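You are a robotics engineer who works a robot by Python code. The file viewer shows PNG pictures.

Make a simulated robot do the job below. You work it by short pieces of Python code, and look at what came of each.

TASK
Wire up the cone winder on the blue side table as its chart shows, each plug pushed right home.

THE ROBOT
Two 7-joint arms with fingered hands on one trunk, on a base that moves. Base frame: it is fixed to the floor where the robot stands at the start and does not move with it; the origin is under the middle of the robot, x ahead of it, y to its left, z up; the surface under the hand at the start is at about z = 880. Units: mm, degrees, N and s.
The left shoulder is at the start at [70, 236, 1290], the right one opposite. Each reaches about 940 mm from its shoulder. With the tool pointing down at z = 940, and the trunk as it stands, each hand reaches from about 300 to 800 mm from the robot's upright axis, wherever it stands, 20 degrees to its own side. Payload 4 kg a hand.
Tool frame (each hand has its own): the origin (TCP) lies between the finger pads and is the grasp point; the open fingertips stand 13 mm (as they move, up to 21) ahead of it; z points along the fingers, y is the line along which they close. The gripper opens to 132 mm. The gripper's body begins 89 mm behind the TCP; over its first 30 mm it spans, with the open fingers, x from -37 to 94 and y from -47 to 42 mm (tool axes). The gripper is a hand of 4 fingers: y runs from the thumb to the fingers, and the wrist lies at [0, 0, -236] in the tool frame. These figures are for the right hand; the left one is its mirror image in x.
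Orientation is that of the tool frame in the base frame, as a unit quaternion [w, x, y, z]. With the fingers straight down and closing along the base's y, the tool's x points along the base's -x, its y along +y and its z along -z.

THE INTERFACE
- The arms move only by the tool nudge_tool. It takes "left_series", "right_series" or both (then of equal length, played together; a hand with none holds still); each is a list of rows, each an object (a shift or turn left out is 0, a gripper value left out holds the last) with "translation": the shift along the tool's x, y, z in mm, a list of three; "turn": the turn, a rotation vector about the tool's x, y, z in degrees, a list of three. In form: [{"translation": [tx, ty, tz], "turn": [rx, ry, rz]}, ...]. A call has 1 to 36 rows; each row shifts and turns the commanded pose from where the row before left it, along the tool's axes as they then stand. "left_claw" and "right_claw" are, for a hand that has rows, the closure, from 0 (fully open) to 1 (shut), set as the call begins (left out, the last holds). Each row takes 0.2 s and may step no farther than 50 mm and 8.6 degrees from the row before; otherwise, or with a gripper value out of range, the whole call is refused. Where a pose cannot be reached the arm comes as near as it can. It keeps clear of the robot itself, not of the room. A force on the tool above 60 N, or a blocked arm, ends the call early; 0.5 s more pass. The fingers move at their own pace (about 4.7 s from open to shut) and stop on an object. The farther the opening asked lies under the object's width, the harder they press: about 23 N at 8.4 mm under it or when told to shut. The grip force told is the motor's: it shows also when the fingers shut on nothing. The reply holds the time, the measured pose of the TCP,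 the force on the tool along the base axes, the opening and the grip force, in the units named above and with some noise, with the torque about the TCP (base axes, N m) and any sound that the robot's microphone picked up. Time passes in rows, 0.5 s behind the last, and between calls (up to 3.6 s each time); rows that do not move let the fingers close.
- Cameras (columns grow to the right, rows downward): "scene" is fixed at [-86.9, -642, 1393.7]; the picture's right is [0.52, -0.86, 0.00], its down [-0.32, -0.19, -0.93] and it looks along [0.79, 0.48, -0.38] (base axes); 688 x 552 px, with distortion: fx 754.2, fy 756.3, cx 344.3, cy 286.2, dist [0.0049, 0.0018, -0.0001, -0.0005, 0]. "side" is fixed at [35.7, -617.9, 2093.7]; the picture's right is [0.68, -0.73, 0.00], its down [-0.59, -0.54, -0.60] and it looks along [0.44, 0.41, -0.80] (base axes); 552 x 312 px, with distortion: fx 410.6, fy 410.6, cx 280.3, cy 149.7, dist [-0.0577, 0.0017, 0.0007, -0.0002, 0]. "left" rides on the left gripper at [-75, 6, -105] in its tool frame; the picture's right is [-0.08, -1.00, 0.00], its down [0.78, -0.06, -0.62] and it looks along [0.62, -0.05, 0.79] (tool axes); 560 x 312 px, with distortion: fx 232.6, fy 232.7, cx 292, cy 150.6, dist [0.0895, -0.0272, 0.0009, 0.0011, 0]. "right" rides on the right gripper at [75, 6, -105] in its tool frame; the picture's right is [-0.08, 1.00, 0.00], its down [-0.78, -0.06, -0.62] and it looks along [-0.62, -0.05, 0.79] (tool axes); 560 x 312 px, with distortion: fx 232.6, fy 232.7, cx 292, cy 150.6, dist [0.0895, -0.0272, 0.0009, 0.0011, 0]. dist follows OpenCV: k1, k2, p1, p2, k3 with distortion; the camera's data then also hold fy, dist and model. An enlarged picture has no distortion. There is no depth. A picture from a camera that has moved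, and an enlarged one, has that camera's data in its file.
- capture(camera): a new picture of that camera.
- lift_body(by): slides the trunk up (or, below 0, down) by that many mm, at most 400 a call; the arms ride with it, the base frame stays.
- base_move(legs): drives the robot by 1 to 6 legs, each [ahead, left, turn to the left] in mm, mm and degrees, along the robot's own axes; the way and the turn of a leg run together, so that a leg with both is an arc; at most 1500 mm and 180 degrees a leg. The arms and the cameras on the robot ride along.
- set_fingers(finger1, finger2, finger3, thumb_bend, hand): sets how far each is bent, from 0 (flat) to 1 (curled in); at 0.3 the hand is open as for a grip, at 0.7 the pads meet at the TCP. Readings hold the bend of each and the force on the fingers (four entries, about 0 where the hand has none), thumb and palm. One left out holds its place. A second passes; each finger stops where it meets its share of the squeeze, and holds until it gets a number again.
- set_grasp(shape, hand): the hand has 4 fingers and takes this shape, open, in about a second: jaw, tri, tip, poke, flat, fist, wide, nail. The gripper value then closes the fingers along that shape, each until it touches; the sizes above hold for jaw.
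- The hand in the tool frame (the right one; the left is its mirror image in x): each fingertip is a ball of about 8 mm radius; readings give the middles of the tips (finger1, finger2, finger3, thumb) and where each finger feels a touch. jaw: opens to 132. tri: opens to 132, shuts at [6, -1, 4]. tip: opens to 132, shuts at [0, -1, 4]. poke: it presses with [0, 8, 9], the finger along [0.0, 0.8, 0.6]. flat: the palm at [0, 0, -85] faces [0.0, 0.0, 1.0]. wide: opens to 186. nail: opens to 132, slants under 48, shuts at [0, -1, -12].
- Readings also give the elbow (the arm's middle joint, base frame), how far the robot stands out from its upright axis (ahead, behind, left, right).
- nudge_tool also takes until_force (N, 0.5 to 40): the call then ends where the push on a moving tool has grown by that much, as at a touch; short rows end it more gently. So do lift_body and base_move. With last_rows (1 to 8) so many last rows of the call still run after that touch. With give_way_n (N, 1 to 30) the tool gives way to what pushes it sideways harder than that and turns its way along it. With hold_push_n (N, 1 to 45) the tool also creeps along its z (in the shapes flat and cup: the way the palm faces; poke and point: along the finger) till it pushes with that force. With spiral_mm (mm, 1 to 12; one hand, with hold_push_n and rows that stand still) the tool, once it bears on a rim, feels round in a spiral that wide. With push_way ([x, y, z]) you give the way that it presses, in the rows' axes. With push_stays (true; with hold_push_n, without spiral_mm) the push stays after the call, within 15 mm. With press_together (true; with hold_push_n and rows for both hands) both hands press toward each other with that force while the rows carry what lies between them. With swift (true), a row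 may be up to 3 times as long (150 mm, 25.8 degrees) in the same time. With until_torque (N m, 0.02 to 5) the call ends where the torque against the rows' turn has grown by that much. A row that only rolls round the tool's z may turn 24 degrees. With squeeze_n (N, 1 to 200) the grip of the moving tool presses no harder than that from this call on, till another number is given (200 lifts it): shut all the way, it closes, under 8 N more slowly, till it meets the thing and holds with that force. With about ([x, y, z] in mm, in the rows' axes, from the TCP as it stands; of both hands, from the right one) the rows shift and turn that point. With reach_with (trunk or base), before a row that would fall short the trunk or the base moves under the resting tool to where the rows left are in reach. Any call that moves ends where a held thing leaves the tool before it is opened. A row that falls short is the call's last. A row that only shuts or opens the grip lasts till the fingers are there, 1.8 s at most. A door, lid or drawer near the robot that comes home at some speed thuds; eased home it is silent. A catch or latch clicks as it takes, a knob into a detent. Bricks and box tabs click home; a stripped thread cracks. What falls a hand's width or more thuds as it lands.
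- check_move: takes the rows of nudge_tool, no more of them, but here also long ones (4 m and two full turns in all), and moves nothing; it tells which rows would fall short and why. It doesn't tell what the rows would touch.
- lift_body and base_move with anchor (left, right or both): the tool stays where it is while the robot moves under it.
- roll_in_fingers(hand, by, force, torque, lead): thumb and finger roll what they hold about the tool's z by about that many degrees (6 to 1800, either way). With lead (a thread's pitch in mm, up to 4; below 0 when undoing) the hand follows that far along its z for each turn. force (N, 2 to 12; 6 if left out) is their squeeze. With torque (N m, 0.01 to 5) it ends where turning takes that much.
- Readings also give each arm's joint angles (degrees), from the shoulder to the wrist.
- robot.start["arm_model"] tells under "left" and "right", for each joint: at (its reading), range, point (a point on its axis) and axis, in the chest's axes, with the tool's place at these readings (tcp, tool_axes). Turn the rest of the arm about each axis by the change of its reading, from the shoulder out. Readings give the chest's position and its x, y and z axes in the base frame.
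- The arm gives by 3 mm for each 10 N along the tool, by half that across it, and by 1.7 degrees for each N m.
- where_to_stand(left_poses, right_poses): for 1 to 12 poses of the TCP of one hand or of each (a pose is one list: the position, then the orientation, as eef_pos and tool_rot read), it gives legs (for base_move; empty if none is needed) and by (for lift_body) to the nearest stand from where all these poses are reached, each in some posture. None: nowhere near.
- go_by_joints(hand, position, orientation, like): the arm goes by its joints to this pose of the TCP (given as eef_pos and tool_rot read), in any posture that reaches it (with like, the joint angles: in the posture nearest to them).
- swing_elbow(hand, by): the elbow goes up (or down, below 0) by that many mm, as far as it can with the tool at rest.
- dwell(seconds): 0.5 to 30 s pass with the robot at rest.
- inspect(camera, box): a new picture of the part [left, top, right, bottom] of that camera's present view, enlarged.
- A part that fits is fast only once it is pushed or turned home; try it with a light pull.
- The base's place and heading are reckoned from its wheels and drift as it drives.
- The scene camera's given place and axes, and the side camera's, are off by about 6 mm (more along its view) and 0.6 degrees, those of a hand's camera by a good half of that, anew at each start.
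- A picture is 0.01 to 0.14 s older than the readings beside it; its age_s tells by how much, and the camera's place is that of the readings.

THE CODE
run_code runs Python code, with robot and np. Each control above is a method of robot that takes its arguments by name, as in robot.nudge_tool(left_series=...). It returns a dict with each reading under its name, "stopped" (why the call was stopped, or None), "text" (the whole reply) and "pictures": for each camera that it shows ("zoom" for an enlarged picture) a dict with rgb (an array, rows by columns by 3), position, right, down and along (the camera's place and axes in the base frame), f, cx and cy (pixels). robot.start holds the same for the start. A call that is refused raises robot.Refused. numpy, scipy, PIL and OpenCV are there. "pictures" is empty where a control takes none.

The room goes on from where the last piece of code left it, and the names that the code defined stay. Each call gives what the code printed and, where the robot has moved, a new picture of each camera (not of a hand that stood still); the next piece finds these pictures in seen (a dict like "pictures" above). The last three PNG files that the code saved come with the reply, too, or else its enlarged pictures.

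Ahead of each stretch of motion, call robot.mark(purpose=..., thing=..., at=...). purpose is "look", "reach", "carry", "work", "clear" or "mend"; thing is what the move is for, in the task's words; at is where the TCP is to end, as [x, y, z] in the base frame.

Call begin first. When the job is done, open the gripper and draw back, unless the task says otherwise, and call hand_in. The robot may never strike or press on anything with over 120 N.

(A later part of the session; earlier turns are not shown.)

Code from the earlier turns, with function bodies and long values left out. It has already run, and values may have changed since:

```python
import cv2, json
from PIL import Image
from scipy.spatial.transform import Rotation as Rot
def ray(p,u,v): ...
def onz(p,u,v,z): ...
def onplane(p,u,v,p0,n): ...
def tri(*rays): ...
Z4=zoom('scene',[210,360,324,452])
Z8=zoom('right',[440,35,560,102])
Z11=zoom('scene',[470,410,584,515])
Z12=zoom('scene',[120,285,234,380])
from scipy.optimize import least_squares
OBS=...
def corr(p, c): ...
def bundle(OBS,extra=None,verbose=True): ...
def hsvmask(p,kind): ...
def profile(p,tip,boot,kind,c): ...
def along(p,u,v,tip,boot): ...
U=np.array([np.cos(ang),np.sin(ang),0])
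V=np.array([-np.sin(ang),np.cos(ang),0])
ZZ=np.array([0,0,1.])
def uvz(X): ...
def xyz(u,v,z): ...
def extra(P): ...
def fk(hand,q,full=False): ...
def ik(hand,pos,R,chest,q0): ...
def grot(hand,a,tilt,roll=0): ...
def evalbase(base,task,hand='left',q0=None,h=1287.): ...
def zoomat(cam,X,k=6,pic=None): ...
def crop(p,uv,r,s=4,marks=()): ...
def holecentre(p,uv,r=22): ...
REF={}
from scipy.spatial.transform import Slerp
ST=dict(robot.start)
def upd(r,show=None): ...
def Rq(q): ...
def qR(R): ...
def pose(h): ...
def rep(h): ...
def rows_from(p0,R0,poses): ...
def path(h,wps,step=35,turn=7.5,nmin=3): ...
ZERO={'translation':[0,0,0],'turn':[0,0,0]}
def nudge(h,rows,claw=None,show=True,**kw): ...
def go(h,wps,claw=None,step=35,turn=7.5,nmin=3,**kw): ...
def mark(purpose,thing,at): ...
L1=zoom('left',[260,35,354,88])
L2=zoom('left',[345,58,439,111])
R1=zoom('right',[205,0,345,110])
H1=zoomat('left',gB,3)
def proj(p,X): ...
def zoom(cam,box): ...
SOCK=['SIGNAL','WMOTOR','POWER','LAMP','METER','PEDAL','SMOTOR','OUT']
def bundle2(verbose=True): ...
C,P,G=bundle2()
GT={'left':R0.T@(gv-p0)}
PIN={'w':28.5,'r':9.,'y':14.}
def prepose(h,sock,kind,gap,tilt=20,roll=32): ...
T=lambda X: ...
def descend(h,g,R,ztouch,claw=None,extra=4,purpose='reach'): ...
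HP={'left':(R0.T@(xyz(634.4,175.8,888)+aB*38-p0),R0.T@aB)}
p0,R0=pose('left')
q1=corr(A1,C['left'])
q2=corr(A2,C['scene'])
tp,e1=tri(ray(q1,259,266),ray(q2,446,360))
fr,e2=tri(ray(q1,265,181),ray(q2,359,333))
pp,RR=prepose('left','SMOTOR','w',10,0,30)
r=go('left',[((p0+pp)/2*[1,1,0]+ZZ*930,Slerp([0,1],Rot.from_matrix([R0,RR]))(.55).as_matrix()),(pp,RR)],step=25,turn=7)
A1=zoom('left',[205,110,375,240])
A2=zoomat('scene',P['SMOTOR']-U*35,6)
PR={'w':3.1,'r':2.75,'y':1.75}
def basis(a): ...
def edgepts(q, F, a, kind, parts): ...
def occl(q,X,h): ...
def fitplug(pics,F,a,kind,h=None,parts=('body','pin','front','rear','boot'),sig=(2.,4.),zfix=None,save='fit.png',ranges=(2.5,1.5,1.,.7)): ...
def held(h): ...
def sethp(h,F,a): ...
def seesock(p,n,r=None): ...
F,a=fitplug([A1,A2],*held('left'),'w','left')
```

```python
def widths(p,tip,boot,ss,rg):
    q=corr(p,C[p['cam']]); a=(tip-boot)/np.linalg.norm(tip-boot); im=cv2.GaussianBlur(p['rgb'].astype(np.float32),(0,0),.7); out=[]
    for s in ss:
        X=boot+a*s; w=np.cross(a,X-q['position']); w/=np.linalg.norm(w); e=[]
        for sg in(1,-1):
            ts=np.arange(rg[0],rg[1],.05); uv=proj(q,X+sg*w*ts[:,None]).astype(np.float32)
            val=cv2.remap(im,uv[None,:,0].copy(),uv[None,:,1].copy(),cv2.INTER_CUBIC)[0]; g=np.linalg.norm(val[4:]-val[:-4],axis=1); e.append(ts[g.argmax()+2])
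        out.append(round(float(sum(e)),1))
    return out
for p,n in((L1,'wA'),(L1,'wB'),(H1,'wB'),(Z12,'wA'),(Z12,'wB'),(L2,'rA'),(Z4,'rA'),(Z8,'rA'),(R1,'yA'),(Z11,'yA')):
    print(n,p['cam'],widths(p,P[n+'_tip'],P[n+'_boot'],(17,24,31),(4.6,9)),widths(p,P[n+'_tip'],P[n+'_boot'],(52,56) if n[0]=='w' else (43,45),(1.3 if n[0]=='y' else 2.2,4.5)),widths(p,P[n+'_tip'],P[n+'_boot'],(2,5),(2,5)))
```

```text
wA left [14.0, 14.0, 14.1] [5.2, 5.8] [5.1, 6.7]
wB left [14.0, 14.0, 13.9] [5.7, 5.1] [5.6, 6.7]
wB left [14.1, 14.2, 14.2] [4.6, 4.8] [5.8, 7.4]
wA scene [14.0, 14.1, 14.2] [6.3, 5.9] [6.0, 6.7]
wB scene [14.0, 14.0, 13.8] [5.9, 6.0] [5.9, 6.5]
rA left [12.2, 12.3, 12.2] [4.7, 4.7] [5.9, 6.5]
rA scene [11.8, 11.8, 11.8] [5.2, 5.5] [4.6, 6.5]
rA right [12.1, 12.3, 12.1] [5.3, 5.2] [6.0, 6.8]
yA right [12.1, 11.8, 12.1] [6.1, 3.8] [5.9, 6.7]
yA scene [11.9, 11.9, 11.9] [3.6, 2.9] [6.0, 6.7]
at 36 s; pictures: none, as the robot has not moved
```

```python
BR={'w':7.,'r':6.,'y':6.}
def edgepts(q,F,a,kind,parts):
    o=q['position']; out=[]; R=BR[kind]
    d=o-F; dp=d-a*(d@a); D=np.linalg.norm(dp); e=dp/D; w=np.cross(a,e)
    def side(s,r,tag):
        for sg in(1,-1):
            n=e*(r/D)+sg*w*np.sqrt(1-(r/D)**2); out.append((F+a*s+n*r,a,n,tag))
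    def arc(s,r,sg,tag,angs=(-60,-40,-20,0,20,40,60)):
        for t in np.radians(angs):
            n=sg*e*np.cos(t)+w*np.sin(t); out.append((F+a*s+n*r,np.cross(a,n),n,tag))
    behind=1 if d@a<0 else -1
    for s in np.arange(-26.5,-1,1.5): side(s,R-.03,'body')
    for s in np.arange(1.5,PIN[kind]-2.5,2.5):
        if behind<0 or s>R*abs(d@a)/D: side(s,PR[kind],'pin')
    arc(-.05,R-.08,behind,'front',(-70,-55,-40,-20,0,20,40,55,70) if behind>0 else (-70,-55,-40,40,55,70)); arc(-27.6,R-.3,-behind,'rear',(-75,-60,-48,48,60,75) if behind>0 else (-70,-55,-40,-20,0,20,40,55,70))
    if behind>0: arc(-28,3.9,1,'boot')
    for s in(-36,-34,-32,-30): side(s,4+(s+28)*.14,'boot')
    return [x for x in out if x[3] in parts]
def findhole(p,uv,rpx,search):
    # dark disc inside a lighter ring
    g=p['rgb'].astype(np.float32).mean(2); g2=cv2.GaussianBlur(g,(0,0),rpx*.45)-cv2.GaussianBlur(g,(0,0),rpx*1.1)
    u,v=[int(round(t)) for t in uv]; s=int(search); w=g2[v-s:v+s+1,u-s:u+s+1]; j=np.unravel_index(w.argmin(),w.shape)
    return holecentre(p,(u-s+j[1],v-s+j[0]),int(rpx*1.9))
HR={'OUT':3,'POWER':3,'LAMP':3,'METER':2.1,'PEDAL':2.1,'SIGNAL':2.1,'SMOTOR':3.5,'WMOTOR':3.5}
def seesock(p,n,add=False,c=None):
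    q=corr(p,C[p['cam']]); sc=q['f']/((P[n]-q['position'])@q['along'])
    if c is None: c=findhole(p,proj(q,P[n]),HR[n]*sc,3.5*sc)
    Y=onplane(q,*c,P[n],U)
    print(n,'px',c,'model',uvz(P[n]),'on plane',uvz(Y))
    if add: OBS[n].append((p,*c))
    return Y
A4=zoomat('left',P['WMOTOR'],6); A5=zoomat('left',P['PEDAL'],6)
seesock(A1,'SMOTOR',True); seesock(A4,'WMOTOR',True); seesock(A5,'PEDAL',True)
def extra(P):
    zs=np.array([P[n][2] for n in SOCK]); zp=np.array([P[n][2]-BR[n[0]] for n in P if n not in SOCK])
    fs=np.array([uvz(P[n]) for n in SOCK]); k=np.polyfit(fs[:,1],fs[:,0],1)
    return list((zs-zs.mean())/.3)+list((zp-zp.mean())/.4)+list((fs[:,0]-np.polyval(k,fs[:,1]))/.3)
C,P,G=bundle2()
F,a=fitplug([A1,A2],*held('left'),'w','left'); sethp('left',F,a); seesock(A1,'SMOTOR');
```

```text
SMOTOR px [274.7 282.3] model [733.1   3.6 921.1] on plane [733.1   5.8 920.4]
WMOTOR px [290.6 159.9] model [ 732.6 -162.4  921.2] on plane [ 732.6 -159.9  920.3]
PEDAL px [312.5 168.7] model [733.1  55.1 921.1] on plane [733.1  58.  920.4]
  big wB_tip side None [0.1 0.9]
  big wB_boot side None [-1.2  0. ]
  known scene [1.  1.6]
  known scene [ 0.9 -1.1]
  known side [1.6 0.8]
  known side [ 0.1 -1.4]
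cost 45.73343688192631 128 drift [-0.72, -0.87, 0.05]
scene [6.54, -3.69, -2.04, 0.06, 0.19, -0.19]
side [0.83, 1.77, 2.99, 0.02, -0.03, -0.35]
right [-0.99, -0.89, -0.2, 0.05, -0.33, -0.03]
left [1.47, -3.24, 8.37, 0.13, -0.14, 0.03]
('left', 0) [0.2, -0.27, -0.21, 0.08, 0.07, -0.02]
('left', 2.8) [-0.12, -0.09, 0.47, -0.0, -0.05, -0.02]
('left', 7.1) [0.71, 0.09, -0.13, -0.04, 0.0, 0.03]
('left', 36.1) [-0.62, 0.02, 0.12, 0.0, -0.05, 0.01]
('right', 0) [0.23, -0.31, -0.1, 0.05, -0.01, -0.02]
('right', 2.8) [-0.33, 0.22, 0.09, -0.04, -0.06, 0.01]
yA_tip [ 644.8 -420.7  886.6]
yB_tip [ 683.9 -422.3  886.6]
yA_boot [ 646.7 -369.   886.5]
yB_boot [ 685.6 -370.7  886.5]
SIGNAL [ 732.3 -356.5  920.3]
WMOTOR [ 732.7 -161.9  920.2]
wA_tip [598.3 107.6 887.9]
wB_tip [636.6 109.7 887.9]
wA_boot [593.5 174.3 887.5]
wB_boot [632.2 176.8 887.6]
rA_tip [586.6  -9.7 886.7]
rB_tip [624.4  -9.5 886.6]
rA_boot [587.3 -56.7 886.8]
rB_boot [625.7 -56.2 886.6]
POWER [733.6 212.1 920.2]
LAMP [733.6 160.3 920.2]
METER [733.5 108.3 920.2]
PEDAL [733.3  56.  920.2]
SMOTOR [733.1   4.2 920.2]
OUT [733.8 302.9 920.2]
fit n [43, 57] med 0.08 front [690.3   2.3 919.4] tip [718.8   2.4 919.3] yaw 0.1 pitch -0.2
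in hand [18.  -1.5 -2.9] [1.0, -0.001, 0.003]
SMOTOR px [274.7 282.3] model [733.1   4.2 920.2] on plane [733.1   4.8 919.8]
at 36 s; pictures: fit.png
```

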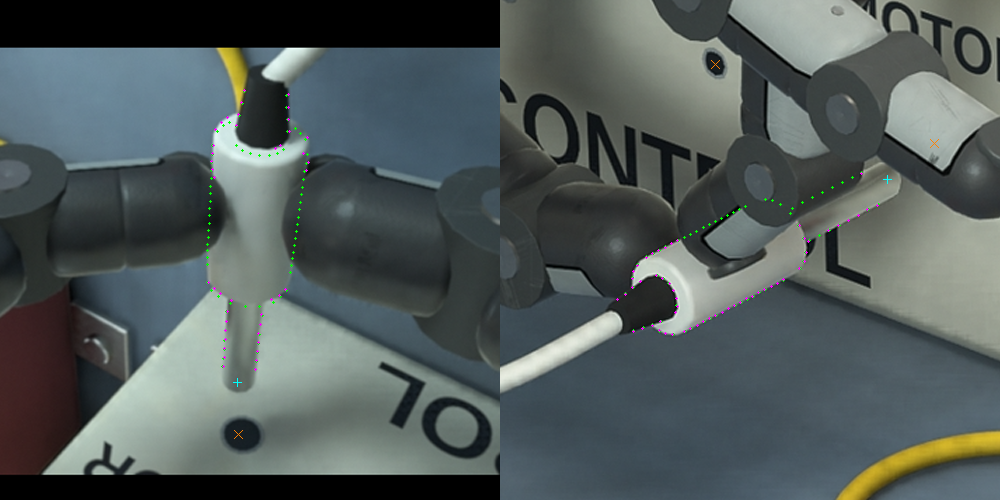

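```python
def shift(h,d,nmin=3,**kw): return go(h,[(pose(h)[0]+d,None)],nmin=nmin,**kw)
def look(h,n,kind,cams=('hand','scene'),**kw):
    F,a=held(h); pics=[]
    if 'hand' in cams: pics.append(zoom(h,[222,112,362,236]))
    if 'scene' in cams: pics.append(zoomat('scene',F-a*8,6))
    if 'side' in cams: pics.append(zoomat('side',F-a*8,6))
    F,a=fitplug(pics,F,a,kind,h,**kw); sethp(h,F,a); global LAST; LAST=pics
    return F,a
d=xyz(11,2.3,.6); mark('work','white lead plug',pose('left')[0]+d+U*32)
r=shift('left',d,step=5)
F,a=look('left','SMOTOR','w'); seesock(LAST[0],'SMOTOR'); Image.fromarray(zoom('left',[243,180,337,232])['rgb']).save('b.png')
```

```text
t 37.4 stopped None uvz [682.5   2.  918.4] F [-0.3 -0.   0.8] w 100.1 grip 12.6 ff [0.1, 12.7, 0.0, 0.1, 12.9, 0.0]
  tips [[-23.5, 97.8, -8.4], [0.9, 11.0, -11.4], [23.0, 103.3, -11.8], [-0.3, -14.9, -11.2]] q [79.8, 15.4, -90.4, 75.4, -60.5, 9.8, 52.6]
fit n [48, 56] med 0.07 front [700.4   4.4 921. ] tip [728.9   4.4 920.9] yaw -0.0 pitch -0.2
in hand [17.8 -0.8 -3.4] [1.0, -0.001, 0.003]
SMOTOR px [264.2 262.2] model [733.1   4.2 920.2] on plane [733.1   4.8 922.2]
at 37 s; pictures: scene, left, side, fit.png, b.png
```

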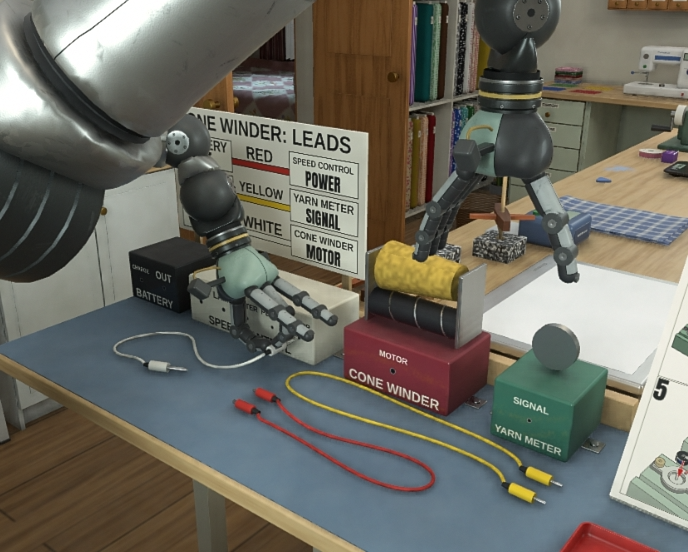

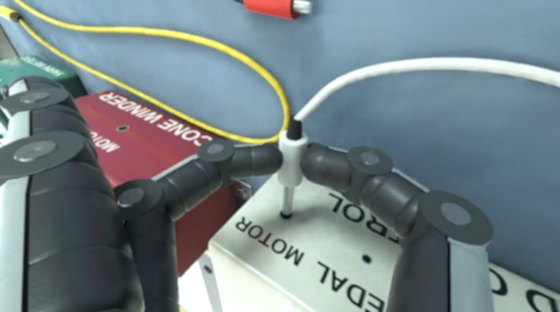

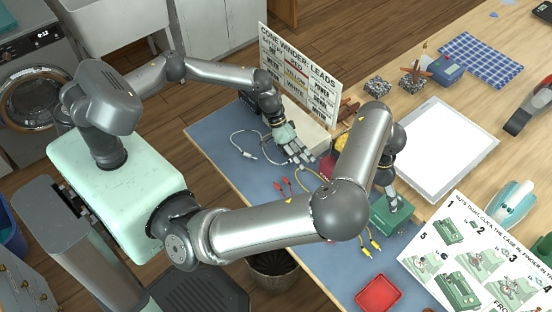

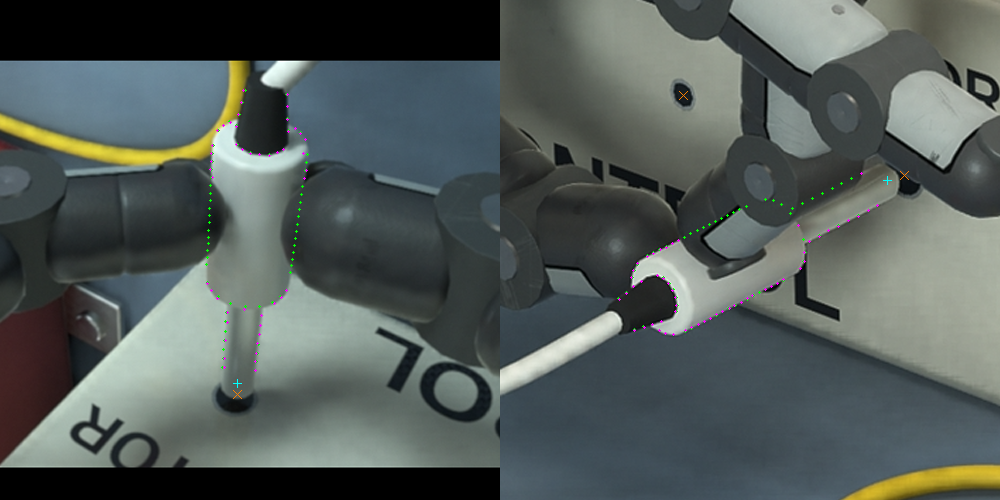

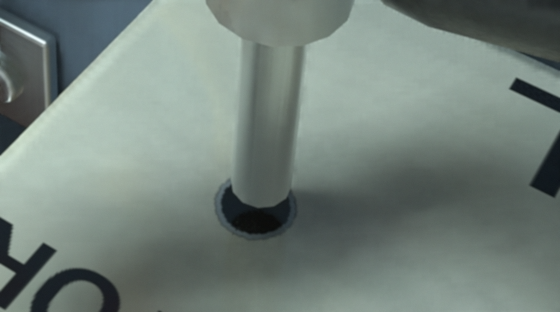

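```python
def register(pics,p,n,c):
    q=corr(p,C[p['cam']]); o,r=ray(q,*c); d=P[n]-o; dl=d-r*(d@r)
    for x in pics:
        if x['cam']==p['cam']: x['position']=np.array(x['position'])+dl
    print('cam shift',uvz(dl))
B=zoom('left',[243,180,337,232])
register(LAST+[B],B,'SMOTOR',(256,207))
F,a=fitplug(LAST+[B],F,a,'w','left'); sethp('left',F,a); print(uvz(P['SMOTOR']))
```

```text
cam shift [-0.5 -0.1 -0.6]
fit n [51, 56, 21] med 0.12 front [700.1   4.6 920.8] tip [728.6   4.6 920.6] yaw 0.2 pitch -0.3
in hand [17.5 -1.  -3.3] [1.0, -0.005, 0.002]
[733.1   4.2 920.2]
at 37 s; pictures: fit.png
```

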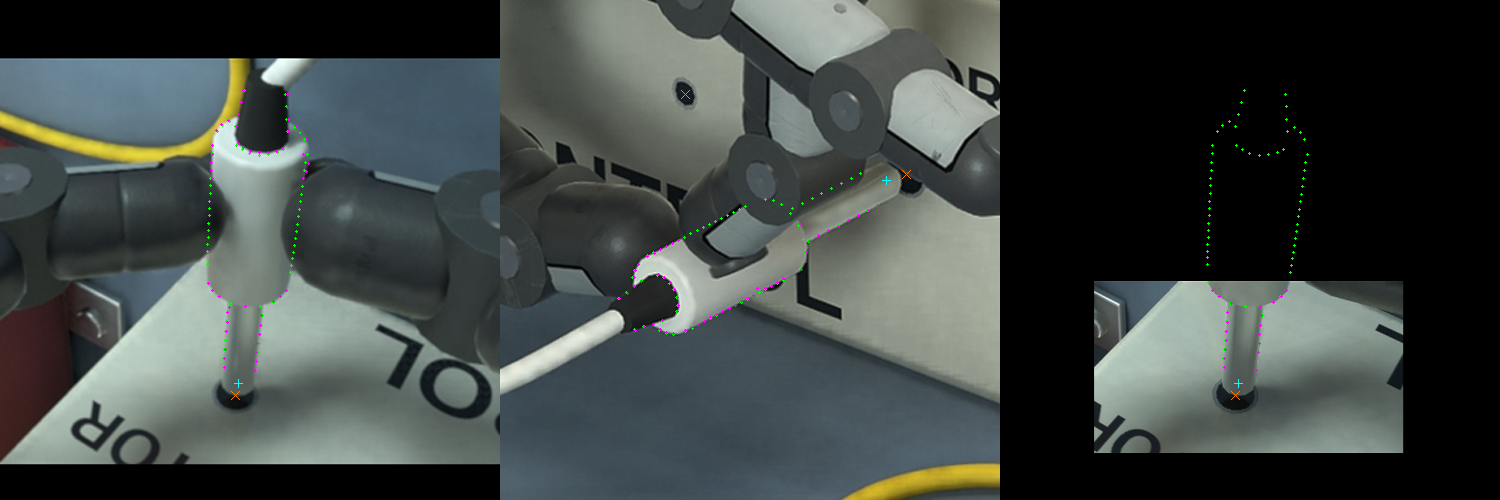

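```python
def line(h,steps):
    R0=pose(h)[1]; return [{'translation':[float(t) for t in R0.T@np.array(d)],'turn':[0,0,0]} for d in steps]
def extra_text(r):
    print([l for l in r['text'].split('\n') if any(k in l.lower() for k in('sound','click','heard','mean force','felt','spiral'))])
r=nudge('left',line('left',[xyz(1,-.4,-.4)]+[U*1.]*5+[U*2.]*12+[U*1.]*5),until_force=8); extra_text(r)
F,a=look('left','SMOTOR','w',parts=('body','front','rear','boot'))
```

```text
t 42.1 stopped None uvz [715.7   1.  917.9] F [-7.4  0.3  1. ] w 100.1 grip 13.8 ff [0.1, 13.2, 0.0, 0.0, 12.8, 0.0]
  tips [[-23.5, 97.8, -8.4], [0.9, 11.0, -11.4], [23.0, 103.3, -11.8], [-0.3, -14.9, -11.2]] q [81.1, 10.5, -91.9, 64.1, -61.0, 14.6, 47.7]
[]
fit n [22, 37] med 0.05 front [729.2   5.4 919. ] tip [757.7   7.  918.2] yaw 3.3 pitch -1.6
in hand [13.5 -3.2 -3.3] [0.998, -0.064, -0.011]
at 42 s; pictures: scene, left, side, fit.png
```

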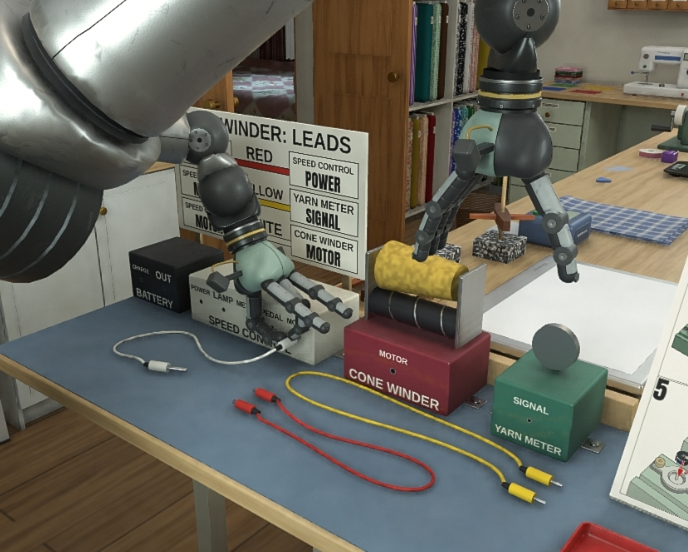

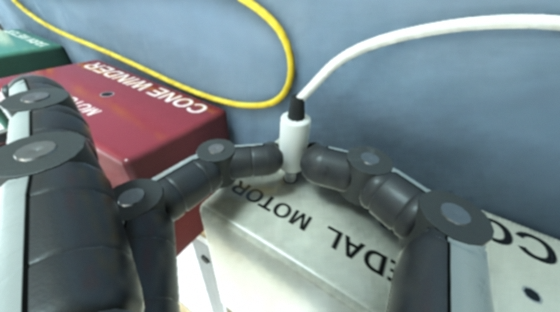

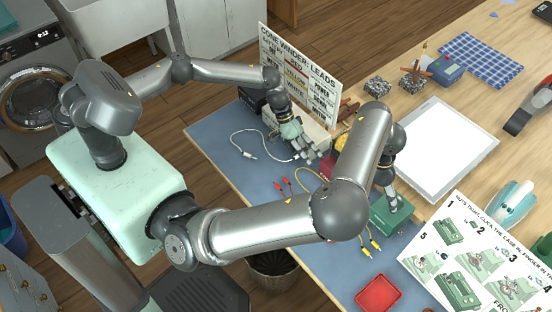

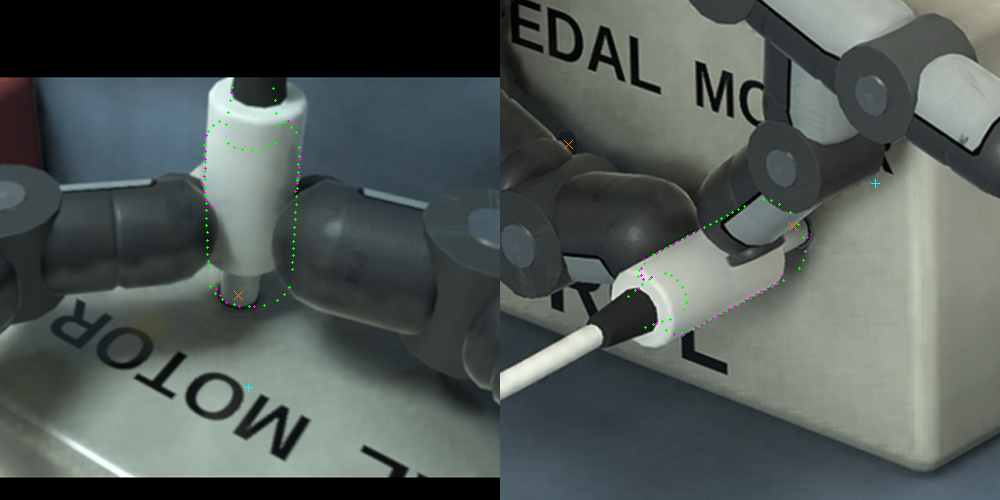

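```python
F,a=fitplug(LAST,P['SMOTOR']-U*11,U,'w','left',parts=('body','front','rear','boot')); sethp('left',F,a)
p0,R0=pose('left')
d=R0@np.array([HP['left'][0][0]-21,0,HP['left'][0][2]+11.8]); print(uvz(d))
mark('work','white lead plug',p0+d)
r=nudge('left',[ZERO]*2+path('left',[(p0+d,None)],step=6),claw=0.84); print(r['left_shape'])
B=zoom('left',[222,100,362,224])
```

```text
fit n [38, 54] med 0.06 front [722.5   4.2 919.8] tip [751.    4.4 920.1] yaw 0.4 pitch 0.6
in hand [ 6.8 -1.7 -3.3] [1.0, -0.001, -0.019]
[-14.2  -4.2  -7.3]
t 45.0 stopped None uvz [703.6  -1.8 910.5] F [-0.3  0.1 -0.5] w 20.5 grip 0.1 ff [0.1, 0.0, 0.0, 0.0, 0.0, 0.0]
  tips [[-23.4, 95.1, -6.1], [-0.1, 17.9, -10.7], [23.5, 101.9, -12.1], [-0.5, -20.0, -13.4]] q [79.9, 11.7, -91.3, 67.6, -60.4, 12.1, 49.2]
nail
at 45 s; pictures: scene, left, side, fit.png
```

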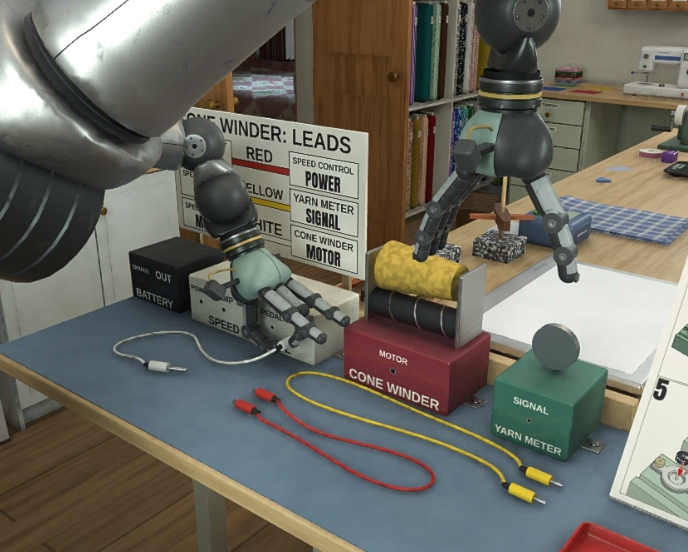

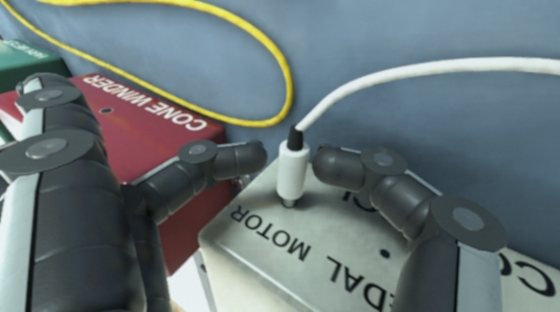

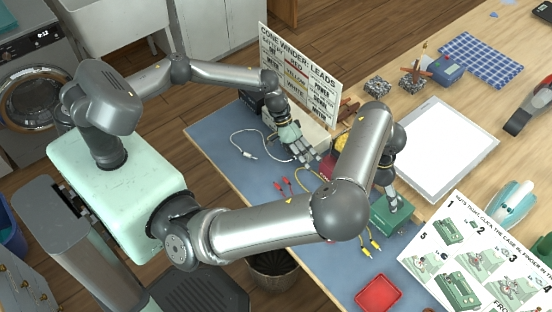

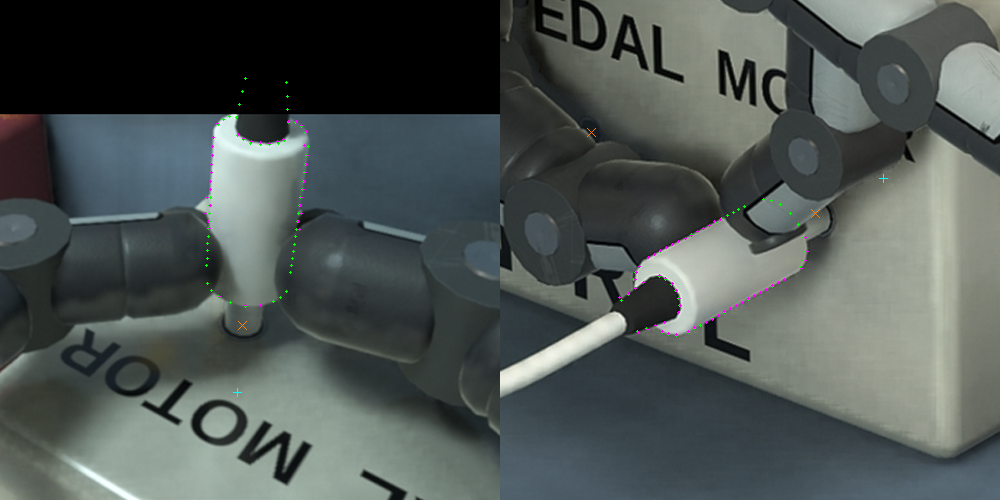

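```python
F,a=fitplug([B,zoomat('scene',F-a*8,6)],F,U,'w',None,parts=('body','front','rear','boot')); sethp('left',F,a)
p0,R0=pose('left'); q=corr(B,C['left']); Image.fromarray(B['rgb']).save('b.png')
print(proj(q,p0+R0@GT['left']))
```

```text
fit n [62, 56] med 0.05 front [723.    4.4 919.8] tip [751.5   4.4 920.1] yaw -0.0 pitch 0.7
in hand [ 19.4  -0.7 -11.2] [1.0, 0.006, -0.015]
[277.5 160.9]
at 45 s; pictures: fit.png, b.png
```

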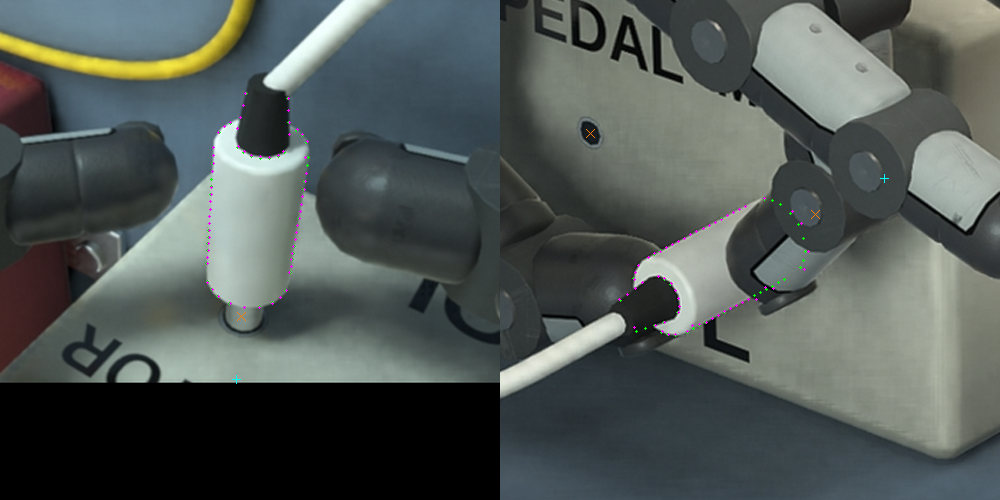

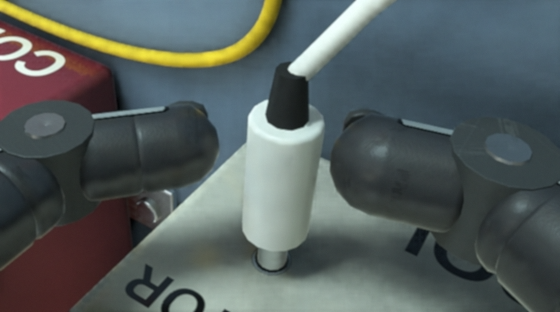

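```python
RR=grot('left',U,15,35); g=np.array([0.5,-.5,-11.5]); tgt=F-U*21-RR@g
mark('work','white lead plug',tgt+U*11)
r=go('left',[(tgt,RR)])
r=nudge('left',[ZERO]*2,claw=1.0,squeeze_n=23); print(r.get('left_touch'))
r=nudge('left',line('left',[U*1.2]*13),until_force=24); extra_text(r); print(r.get('left_touch'))
F,a=fitplug([zoom('left',[222,100,362,224]),zoomat('scene',P['SMOTOR']-U*12,6)],P['SMOTOR']-U*1,U,'w','left',parts=('body','rear','boot')); sethp('left',F,a)
```

```text
t 46.6 stopped None uvz [705.9  -2.3 910.5] F [ 0.2  0.1 -0.5] w 20.5 grip 0.1 ff [0.1, 0.0, 0.0, 0.0, 0.0, 0.0]
  tips [[-23.4, 95.1, -6.1], [-0.1, 17.9, -10.7], [23.5, 101.9, -12.1], [-0.5, -20.0, -13.4]] q [74.3, 22.5, -89.7, 87.5, -45.7, -7.0, 54.9]
t 48.3 stopped None uvz [706.   -2.5 910.8] F [ 0.5  0.3 -0.2] w 8.8 grip 22.5 ff [0.0, 18.9, 0.0, 0.0, 19.3, 0.0]
  tips [[-22.7, 85.8, -0.4], [0.1, 11.6, -11.3], [23.0, 89.1, -0.7], [-0.3, -13.3, -14.1]] q [74.3, 22.5, -89.7, 87.5, -45.8, -6.9, 54.9]
[None, [0.3, 5.5, -12.0], None, [0.5, -7.9, -13.4]]
t 51.2 stopped None uvz [717.3  -5.1 909. ] F [-9.   0.3 -0.4] w 8.9 grip 23.1 ff [0.0, 19.8, 0.0, 0.1, 20.0, 0.0]
  tips [[-23.2, 88.2, -1.1], [0.1, 11.6, -11.3], [23.7, 79.0, 2.8], [-0.3, -13.3, -14.1]] q [74.6, 21.0, -89.6, 83.9, -46.0, -5.2, 53.5]
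['heard: snap']
[None, [-0.3, 5.5, -12.0], None, [0.5, -8.3, -14.4]]
fit n [40, 42] med 0.12 front [734.3   5.  919.8] tip [762.8   5.  919.8] yaw -0.1 pitch 0.1
in hand [20.2 -2.1 -9.7] [0.965, 0.004, 0.261]
at 51 s; pictures: scene, left, side, fit.png
```

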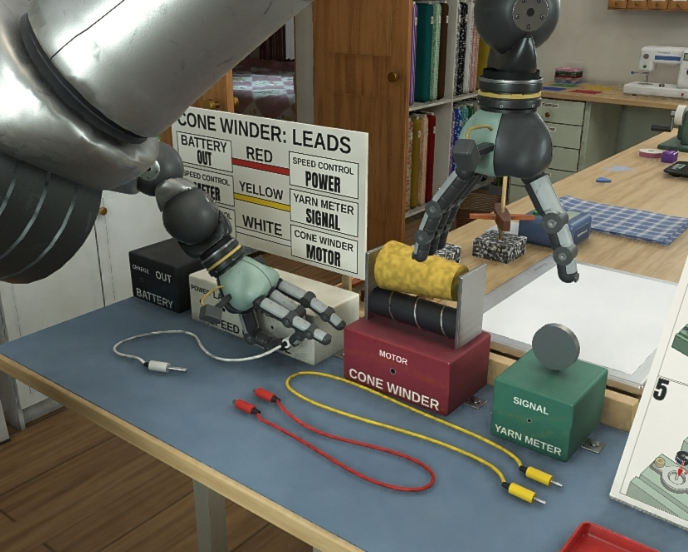

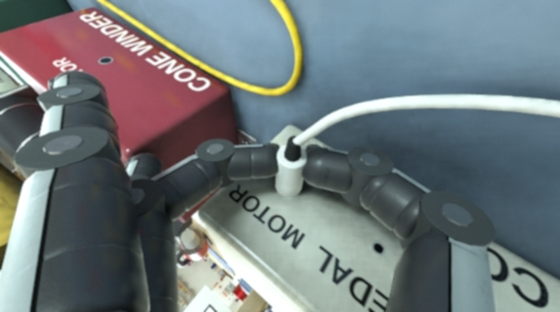

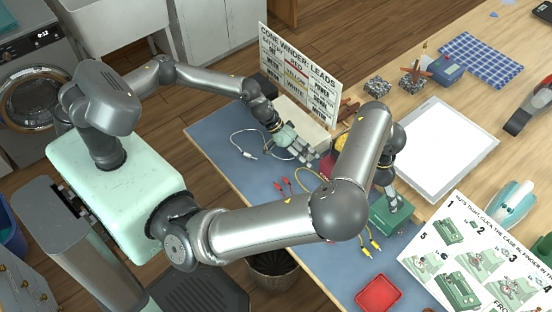

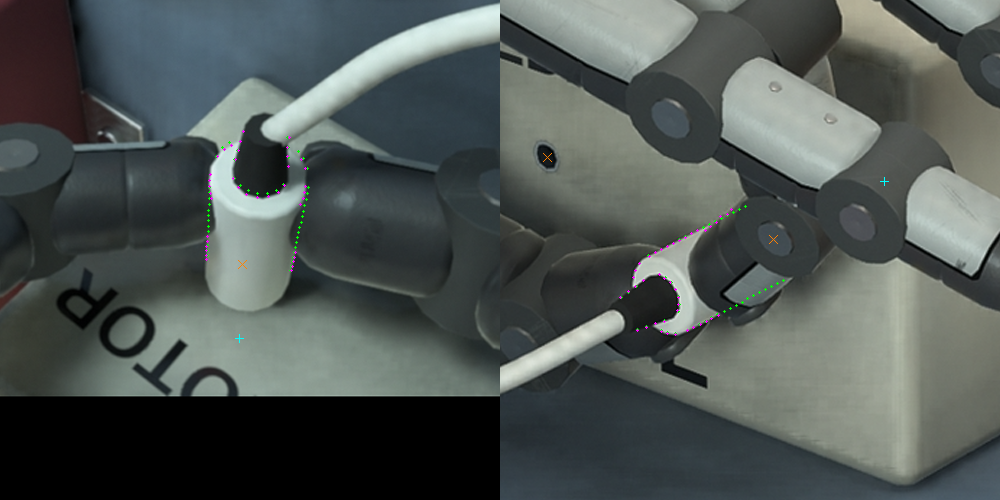

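```python
mark('work','white lead plug',pose('left')[0])
r=nudge('left',line('left',[-U*1.4]*4)); extra_text(r)
F,a=fitplug([zoom('left',[222,100,362,224]),zoomat('scene',P['SMOTOR']-U*12,6)],P['SMOTOR'],U,'w','left',parts=('body','rear','boot'),save=None)
W1=zoom('scene',[105,320,219,412]); W2=zoom('side',[215,122,307,174])
```

```text
t 52.7 stopped None uvz [715.4  -2.5 910.7] F [ 2.6 -0.6 -0.9] w 7.8 grip 23.1 ff [0.0, 18.4, 0.1, 0.0, 19.3, 0.0]
  tips [[-23.2, 88.2, -1.1], [0.6, 10.5, -11.4], [23.7, 79.0, 2.8], [-0.3, -13.3, -14.1]] q [74.6, 21.5, -89.4, 85.0, -46.1, -5.8, 54.0]
[]
fit n [36, 35] med 0.06 front [734.    4.9 920.1] tip [762.5   4.9 919.5] yaw -0.1 pitch -1.1
at 53 s; pictures: scene, side, 120_zoom.png, 121_zoom.png, 122_zoom.png
```

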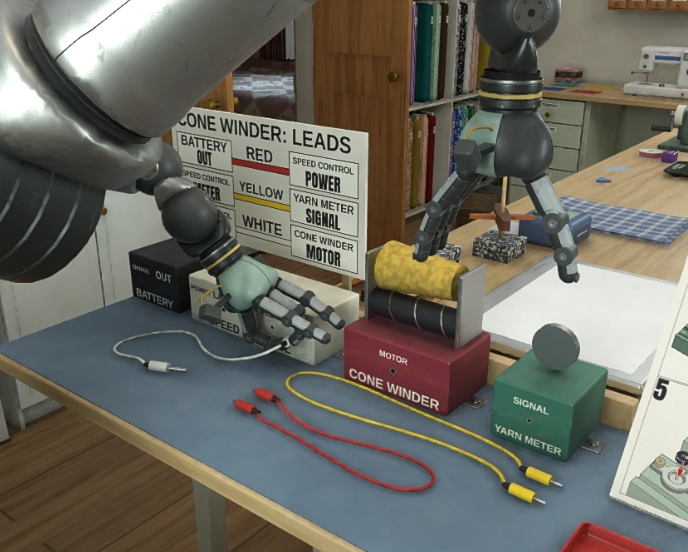

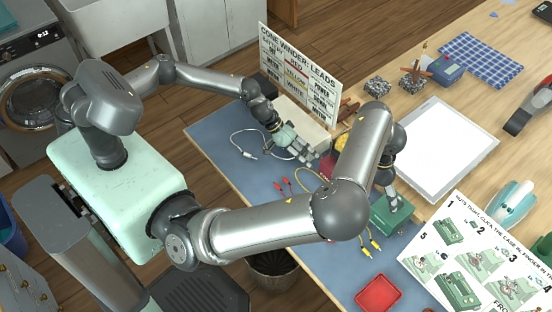

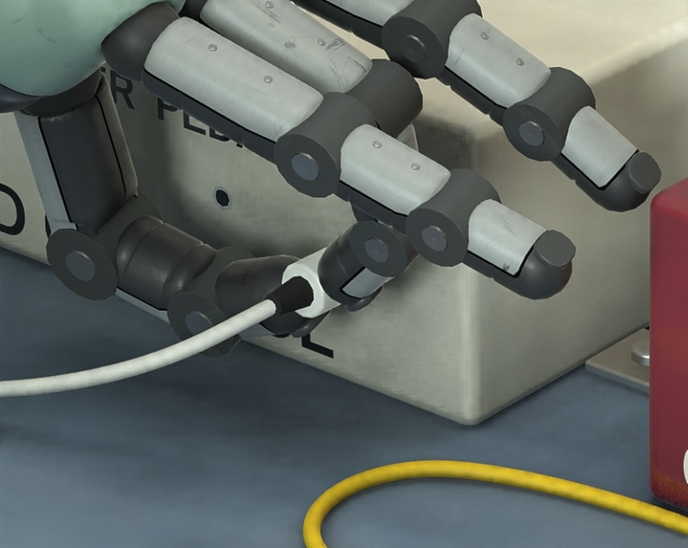

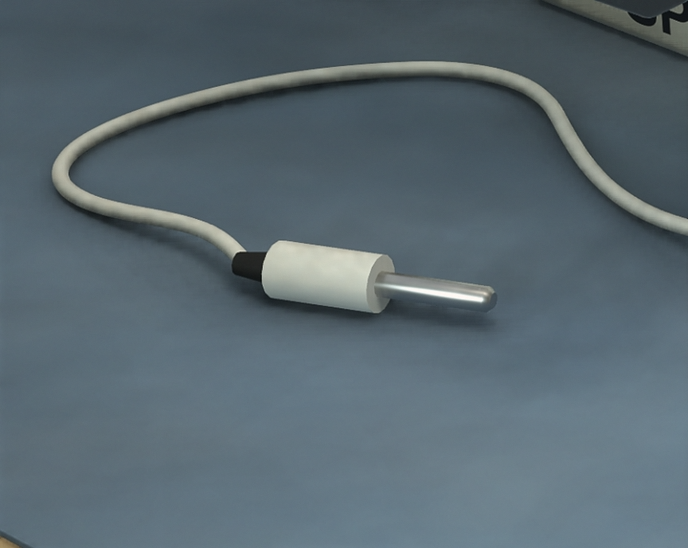

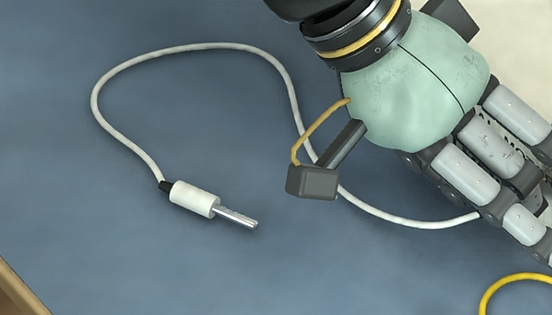

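```python
PIN['w']=30.; TZ=880.6
def lying(pics,boot,tip,kind,**kw):
    q=corr(pics[0],C[pics[0]['cam']]); b=onz(q,*boot,TZ+BR[kind]); t=onz(q,*tip,TZ+BR[kind]); a=(t-b)/np.linalg.norm(t-b)
    F,a=fitplug(pics,b+a*38,a,kind,**kw); a=a*[1,1,0]; return F,a/np.linalg.norm(a)
F,a=lying([W1,W2],(235,265),(494,299),'w',save=None)
g=F-a*20; RG=grot('left',a,0,2); hov=g+ZZ*30-RG@GT['left']
p0,R0=pose('left'); up=p0-R0[:,2]*35-U*8
mark('clear','white lead plug',up)
rows=[ZERO]*2+path('left',[(up,None),((up+hov)/2*[1,1,0]+ZZ*950,Slerp([0,1],Rot.from_matrix([R0,RG]))(.55).as_matrix()),(hov,RG)],step=22)
print(robot.check_move(left_series=rows)['text'][:100])
mark('reach','white lead plug',hov)
r=nudge('left',rows,claw=0.82)
F,a=fitplug([zoomat('left',F-a*8,2.6),zoomat('scene',F,6)],F,a,'w','left')
g=F-a*20; p0,R0=pose('left'); print('pinch',uvz(p0+R0@GT['left']),'want',uvz(g))
Image.fromarray(zoomat('scene',P['SMOTOR'],6)['rgb']).save('b.png')
```

```text
fit n [74, 67] med 0.05 front [592.8 127.7 887.8] tip [604.1  99.9 887.9] yaw -68.0 pitch 0.2
every row is in reach
left fingertips at the last pose, as now bent (base frame): [[508.0, 75.0, 910
t 58.3 stopped None uvz [586.3 147.8 905.4] F [-0.1 -0.4  0. ] w 23.8 grip 0.0 ff [0.0, 0.1, 0.0, 0.1, 0.0, 0.1]
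  tips [[-23.0, 102.9, -12.1], [-0.1, 20.2, -10.8], [22.4, 100.7, -11.8], [0.6, -22.4, -12.2]] q [97.3, 20.4, -112.5, 100.6, -68.8, 4.9, 4.3]
fit n [67, 74] med 0.09 front [593.7 129.2 887. ] tip [605.  101.4 887.2] yaw -67.9 pitch 0.4
pinch [587.  147.1 917.2] want [586.2 147.7 886.8]
at 58 s; pictures: scene, left, side, fit.png, b.png
```

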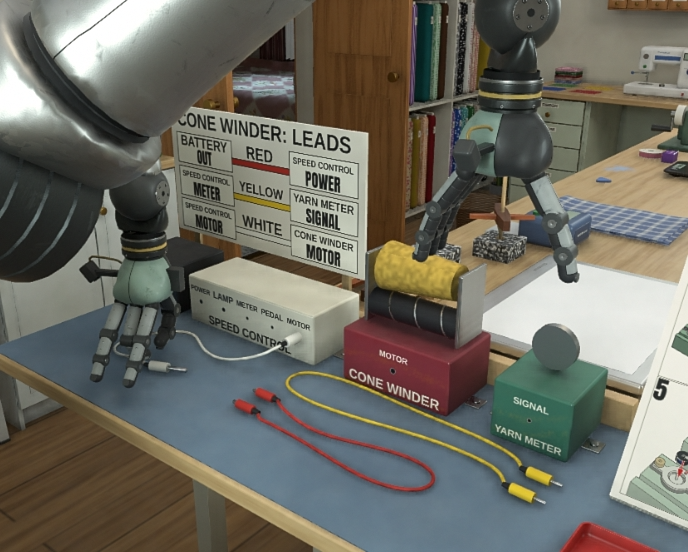

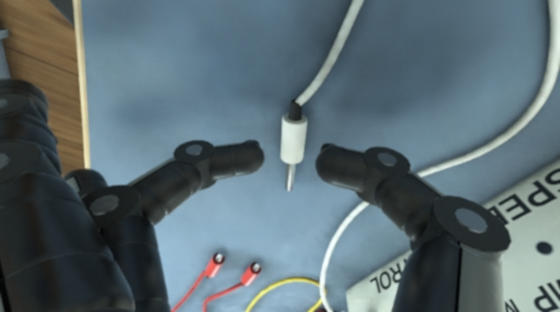

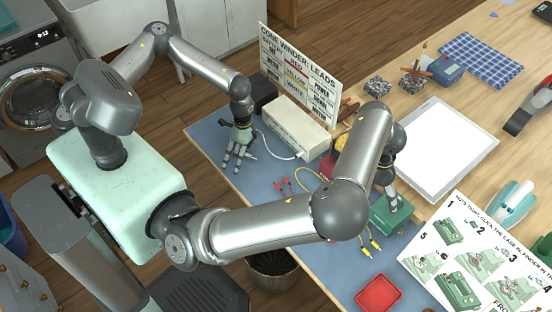

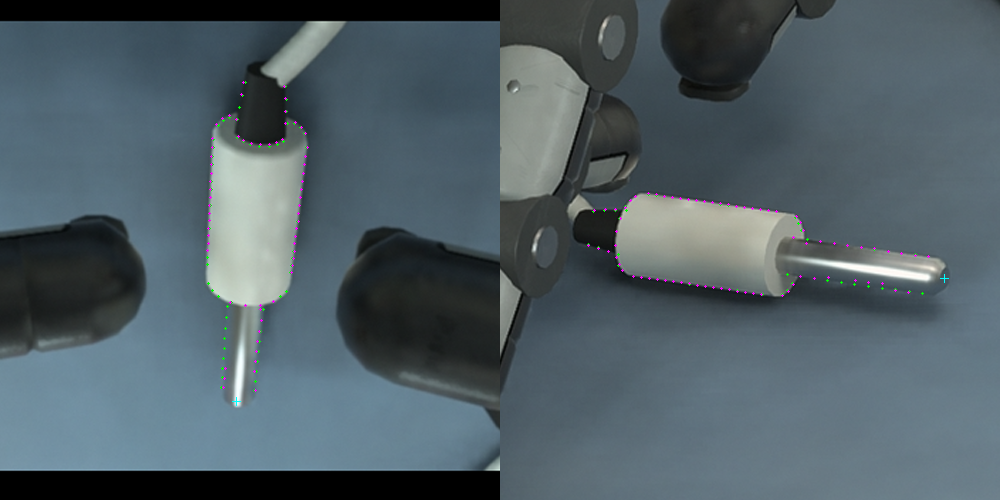

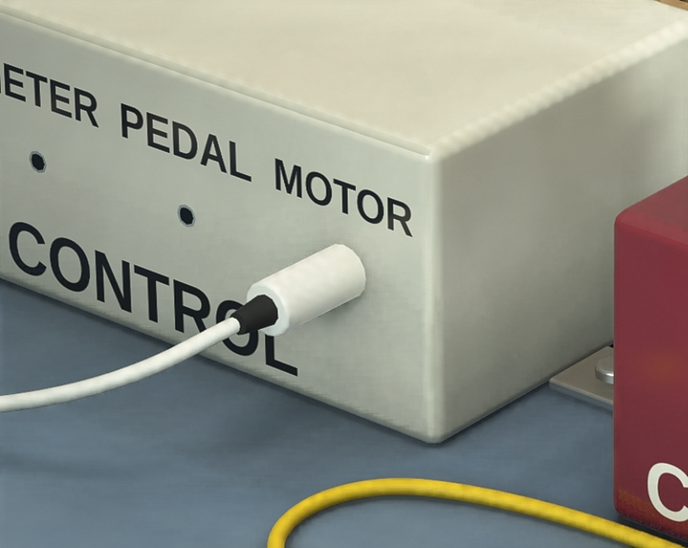

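```python
def pick(h,F,a,kind,roll=2,off=0*ZZ,back=20):
    g=F-a*back; RG=grot(h,a,0,roll)
    r=descend(h,g+off,RG,TZ+10.5); p0,R0=pose(h); print('pinch',uvz(p0+R0@GT[h]),'want',uvz(g),r.get(h+'_touch'))
    r=nudge(h,[ZERO]*6,claw=1.0,squeeze_n=5,hold_push_n=3); print(r.get(h+'_touch'))
    sx=1 if h=='left' else -1; HP[h]=(np.array([sx*back,-1,-6.]),np.array([sx,0,0.]))
pick('left',F,a,'w')
pp,RR=prepose('left','WMOTOR','w',7,0,32)
mark('carry','white lead plug',pp)
r=shift('left',ZZ*24,step=8,claw=1.0,squeeze_n=5); print(r.get('left_touch'))
F,a=look('left','WMOTOR','w')
```

```text
t 61.5 stopped None uvz [584.5 147.3 877.9] F [ 0.7 -0.5  1.6] w 23.4 grip 0.0 ff [0.0, 0.1, 0.0, 0.0, 1.5, 0.0]
  tips [[-23.0, 102.9, -12.1], [-0.1, 20.2, -10.8], [22.4, 100.7, -11.8], [0.6, -22.4, -12.2]] q [94.4, 19.9, -113.8, 99.0, -66.9, 2.4, 3.2]
pinch [585.2 146.6 889.7] want [586.2 147.7 886.8] [None, None, None, [-0.3, -22.2, -2.6]]
t 64.2 stopped None uvz [582.2 147.2 880.1] F [-0.1 -0.9  5.2] w 9.1 grip 4.8 ff [3.1, 3.9, 2.4, 0.0, 3.7, 0.0]
  tips [[-23.4, 89.3, -1.7], [-0.1, 10.6, -10.4], [22.8, 91.2, -2.6], [1.1, -15.3, -12.8]] q [94.3, 19.9, -113.5, 98.3, -67.1, 3.7, 2.9]
[[-22.8, 89.2, 4.0], [0.0, 5.2, -9.6], [23.4, 89.5, 3.5], [-0.1, -8.8, -10.4]]
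t 65.5 stopped None uvz [584.9 148.3 900.5] F [ 0.6  0.2 -0.2] w 9.1 grip 4.5 ff [0.0, 4.0, 0.0, 0.1, 3.9, 0.0]
  tips [[-22.8, 83.1, 1.1], [-0.1, 10.6, -10.4], [22.7, 88.0, 0.5], [1.1, -15.3, -12.8]] q [96.4, 20.7, -112.1, 100.6, -68.9, 4.2, 4.4]
[None, [-0.1, 5.3, -10.2], None, [-0.3, -8.5, -11.4]]
fit n [22, 30] med 0.21 front [593.  129.6 908.5] tip [603.8 101.8 905.1] yaw -68.6 pitch -6.4
in hand [20.4 -0.1 -7.8] [0.993, 0.012, 0.118]
at 66 s; pictures: scene, left, side, fit.png
```

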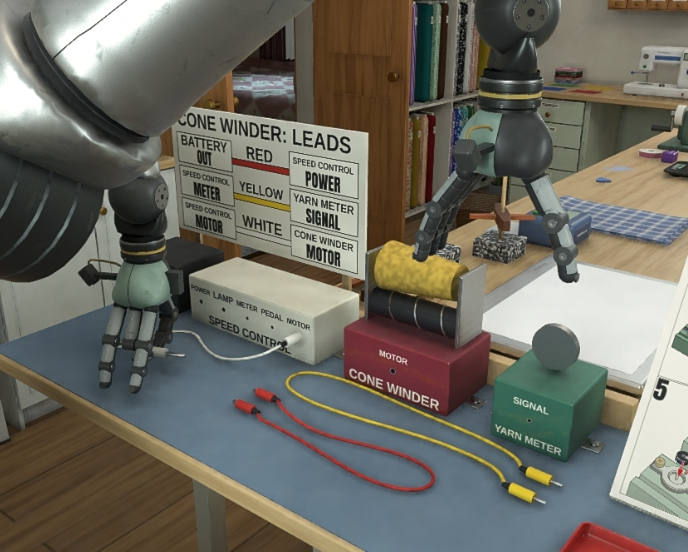

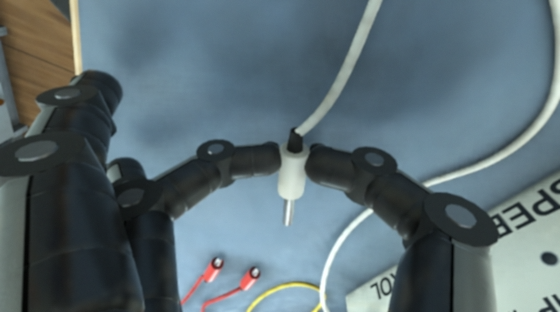

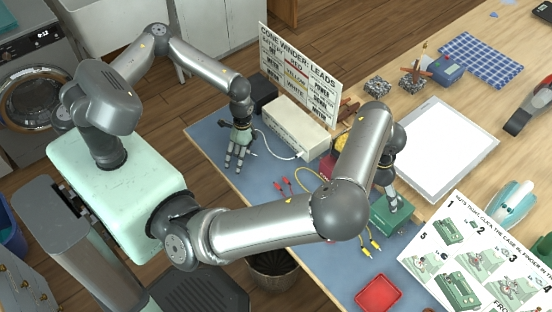

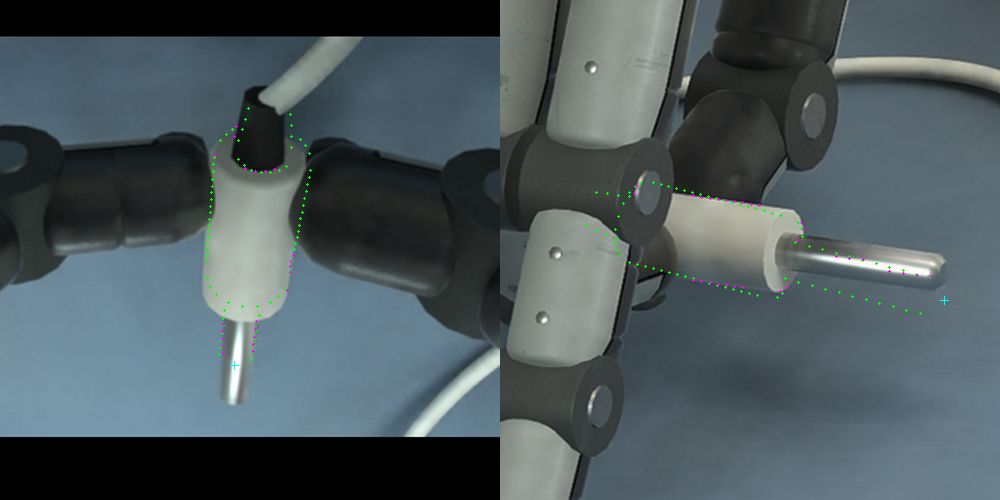

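```python
HP['left']=(np.array([20.5,-1,-10.]),np.array([1,0,-.03]))
F,a=fitplug(LAST,*held('left'),'w','left',save=None); sethp('left',F,a)
pp,RR=prepose('left','WMOTOR','w',7,0,32)
p0,R0=pose('left'); Rm=grot('left',xyz(.35,-1,0),0,0)
r=go('left',[(xyz(640,90,965),R0),(xyz(685,0,978),Rm),(xyz(688,-80,976),Rm)],claw=1.0,squeeze_n=23,step=25); print(r.get('left_touch'))
zoom('side',[205,110,345,200]); zoom('scene',[150,290,400,440]);
```

```text
fit n [51, 56] med 0.08 front [593.3 128.2 910.2] tip [604.7 100.4 910.1] yaw -67.6 pitch -0.2
in hand [21.9  0.2 -9.6] [1.0, -0.002, 0.011]
t 69.3 stopped None uvz [684.1 -66.5 976.6] F [-0.1  1.2 -0.6] w 6.7 grip 23.3 ff [0.1, 19.8, 0.0, 0.0, 19.6, 0.1]
  tips [[-23.2, 77.8, 4.0], [-0.2, 9.8, -10.5], [23.4, 82.3, 3.5], [-0.3, -14.6, -12.7]] q [100.7, -22.4, -114.2, 46.8, -75.4, 26.1, -7.3]
[None, [0.2, 4.9, -11.3], None, [-0.4, -8.4, -11.1]]
at 69 s; pictures: scene, left, side, 138_zoom.png, 139_zoom.png
```

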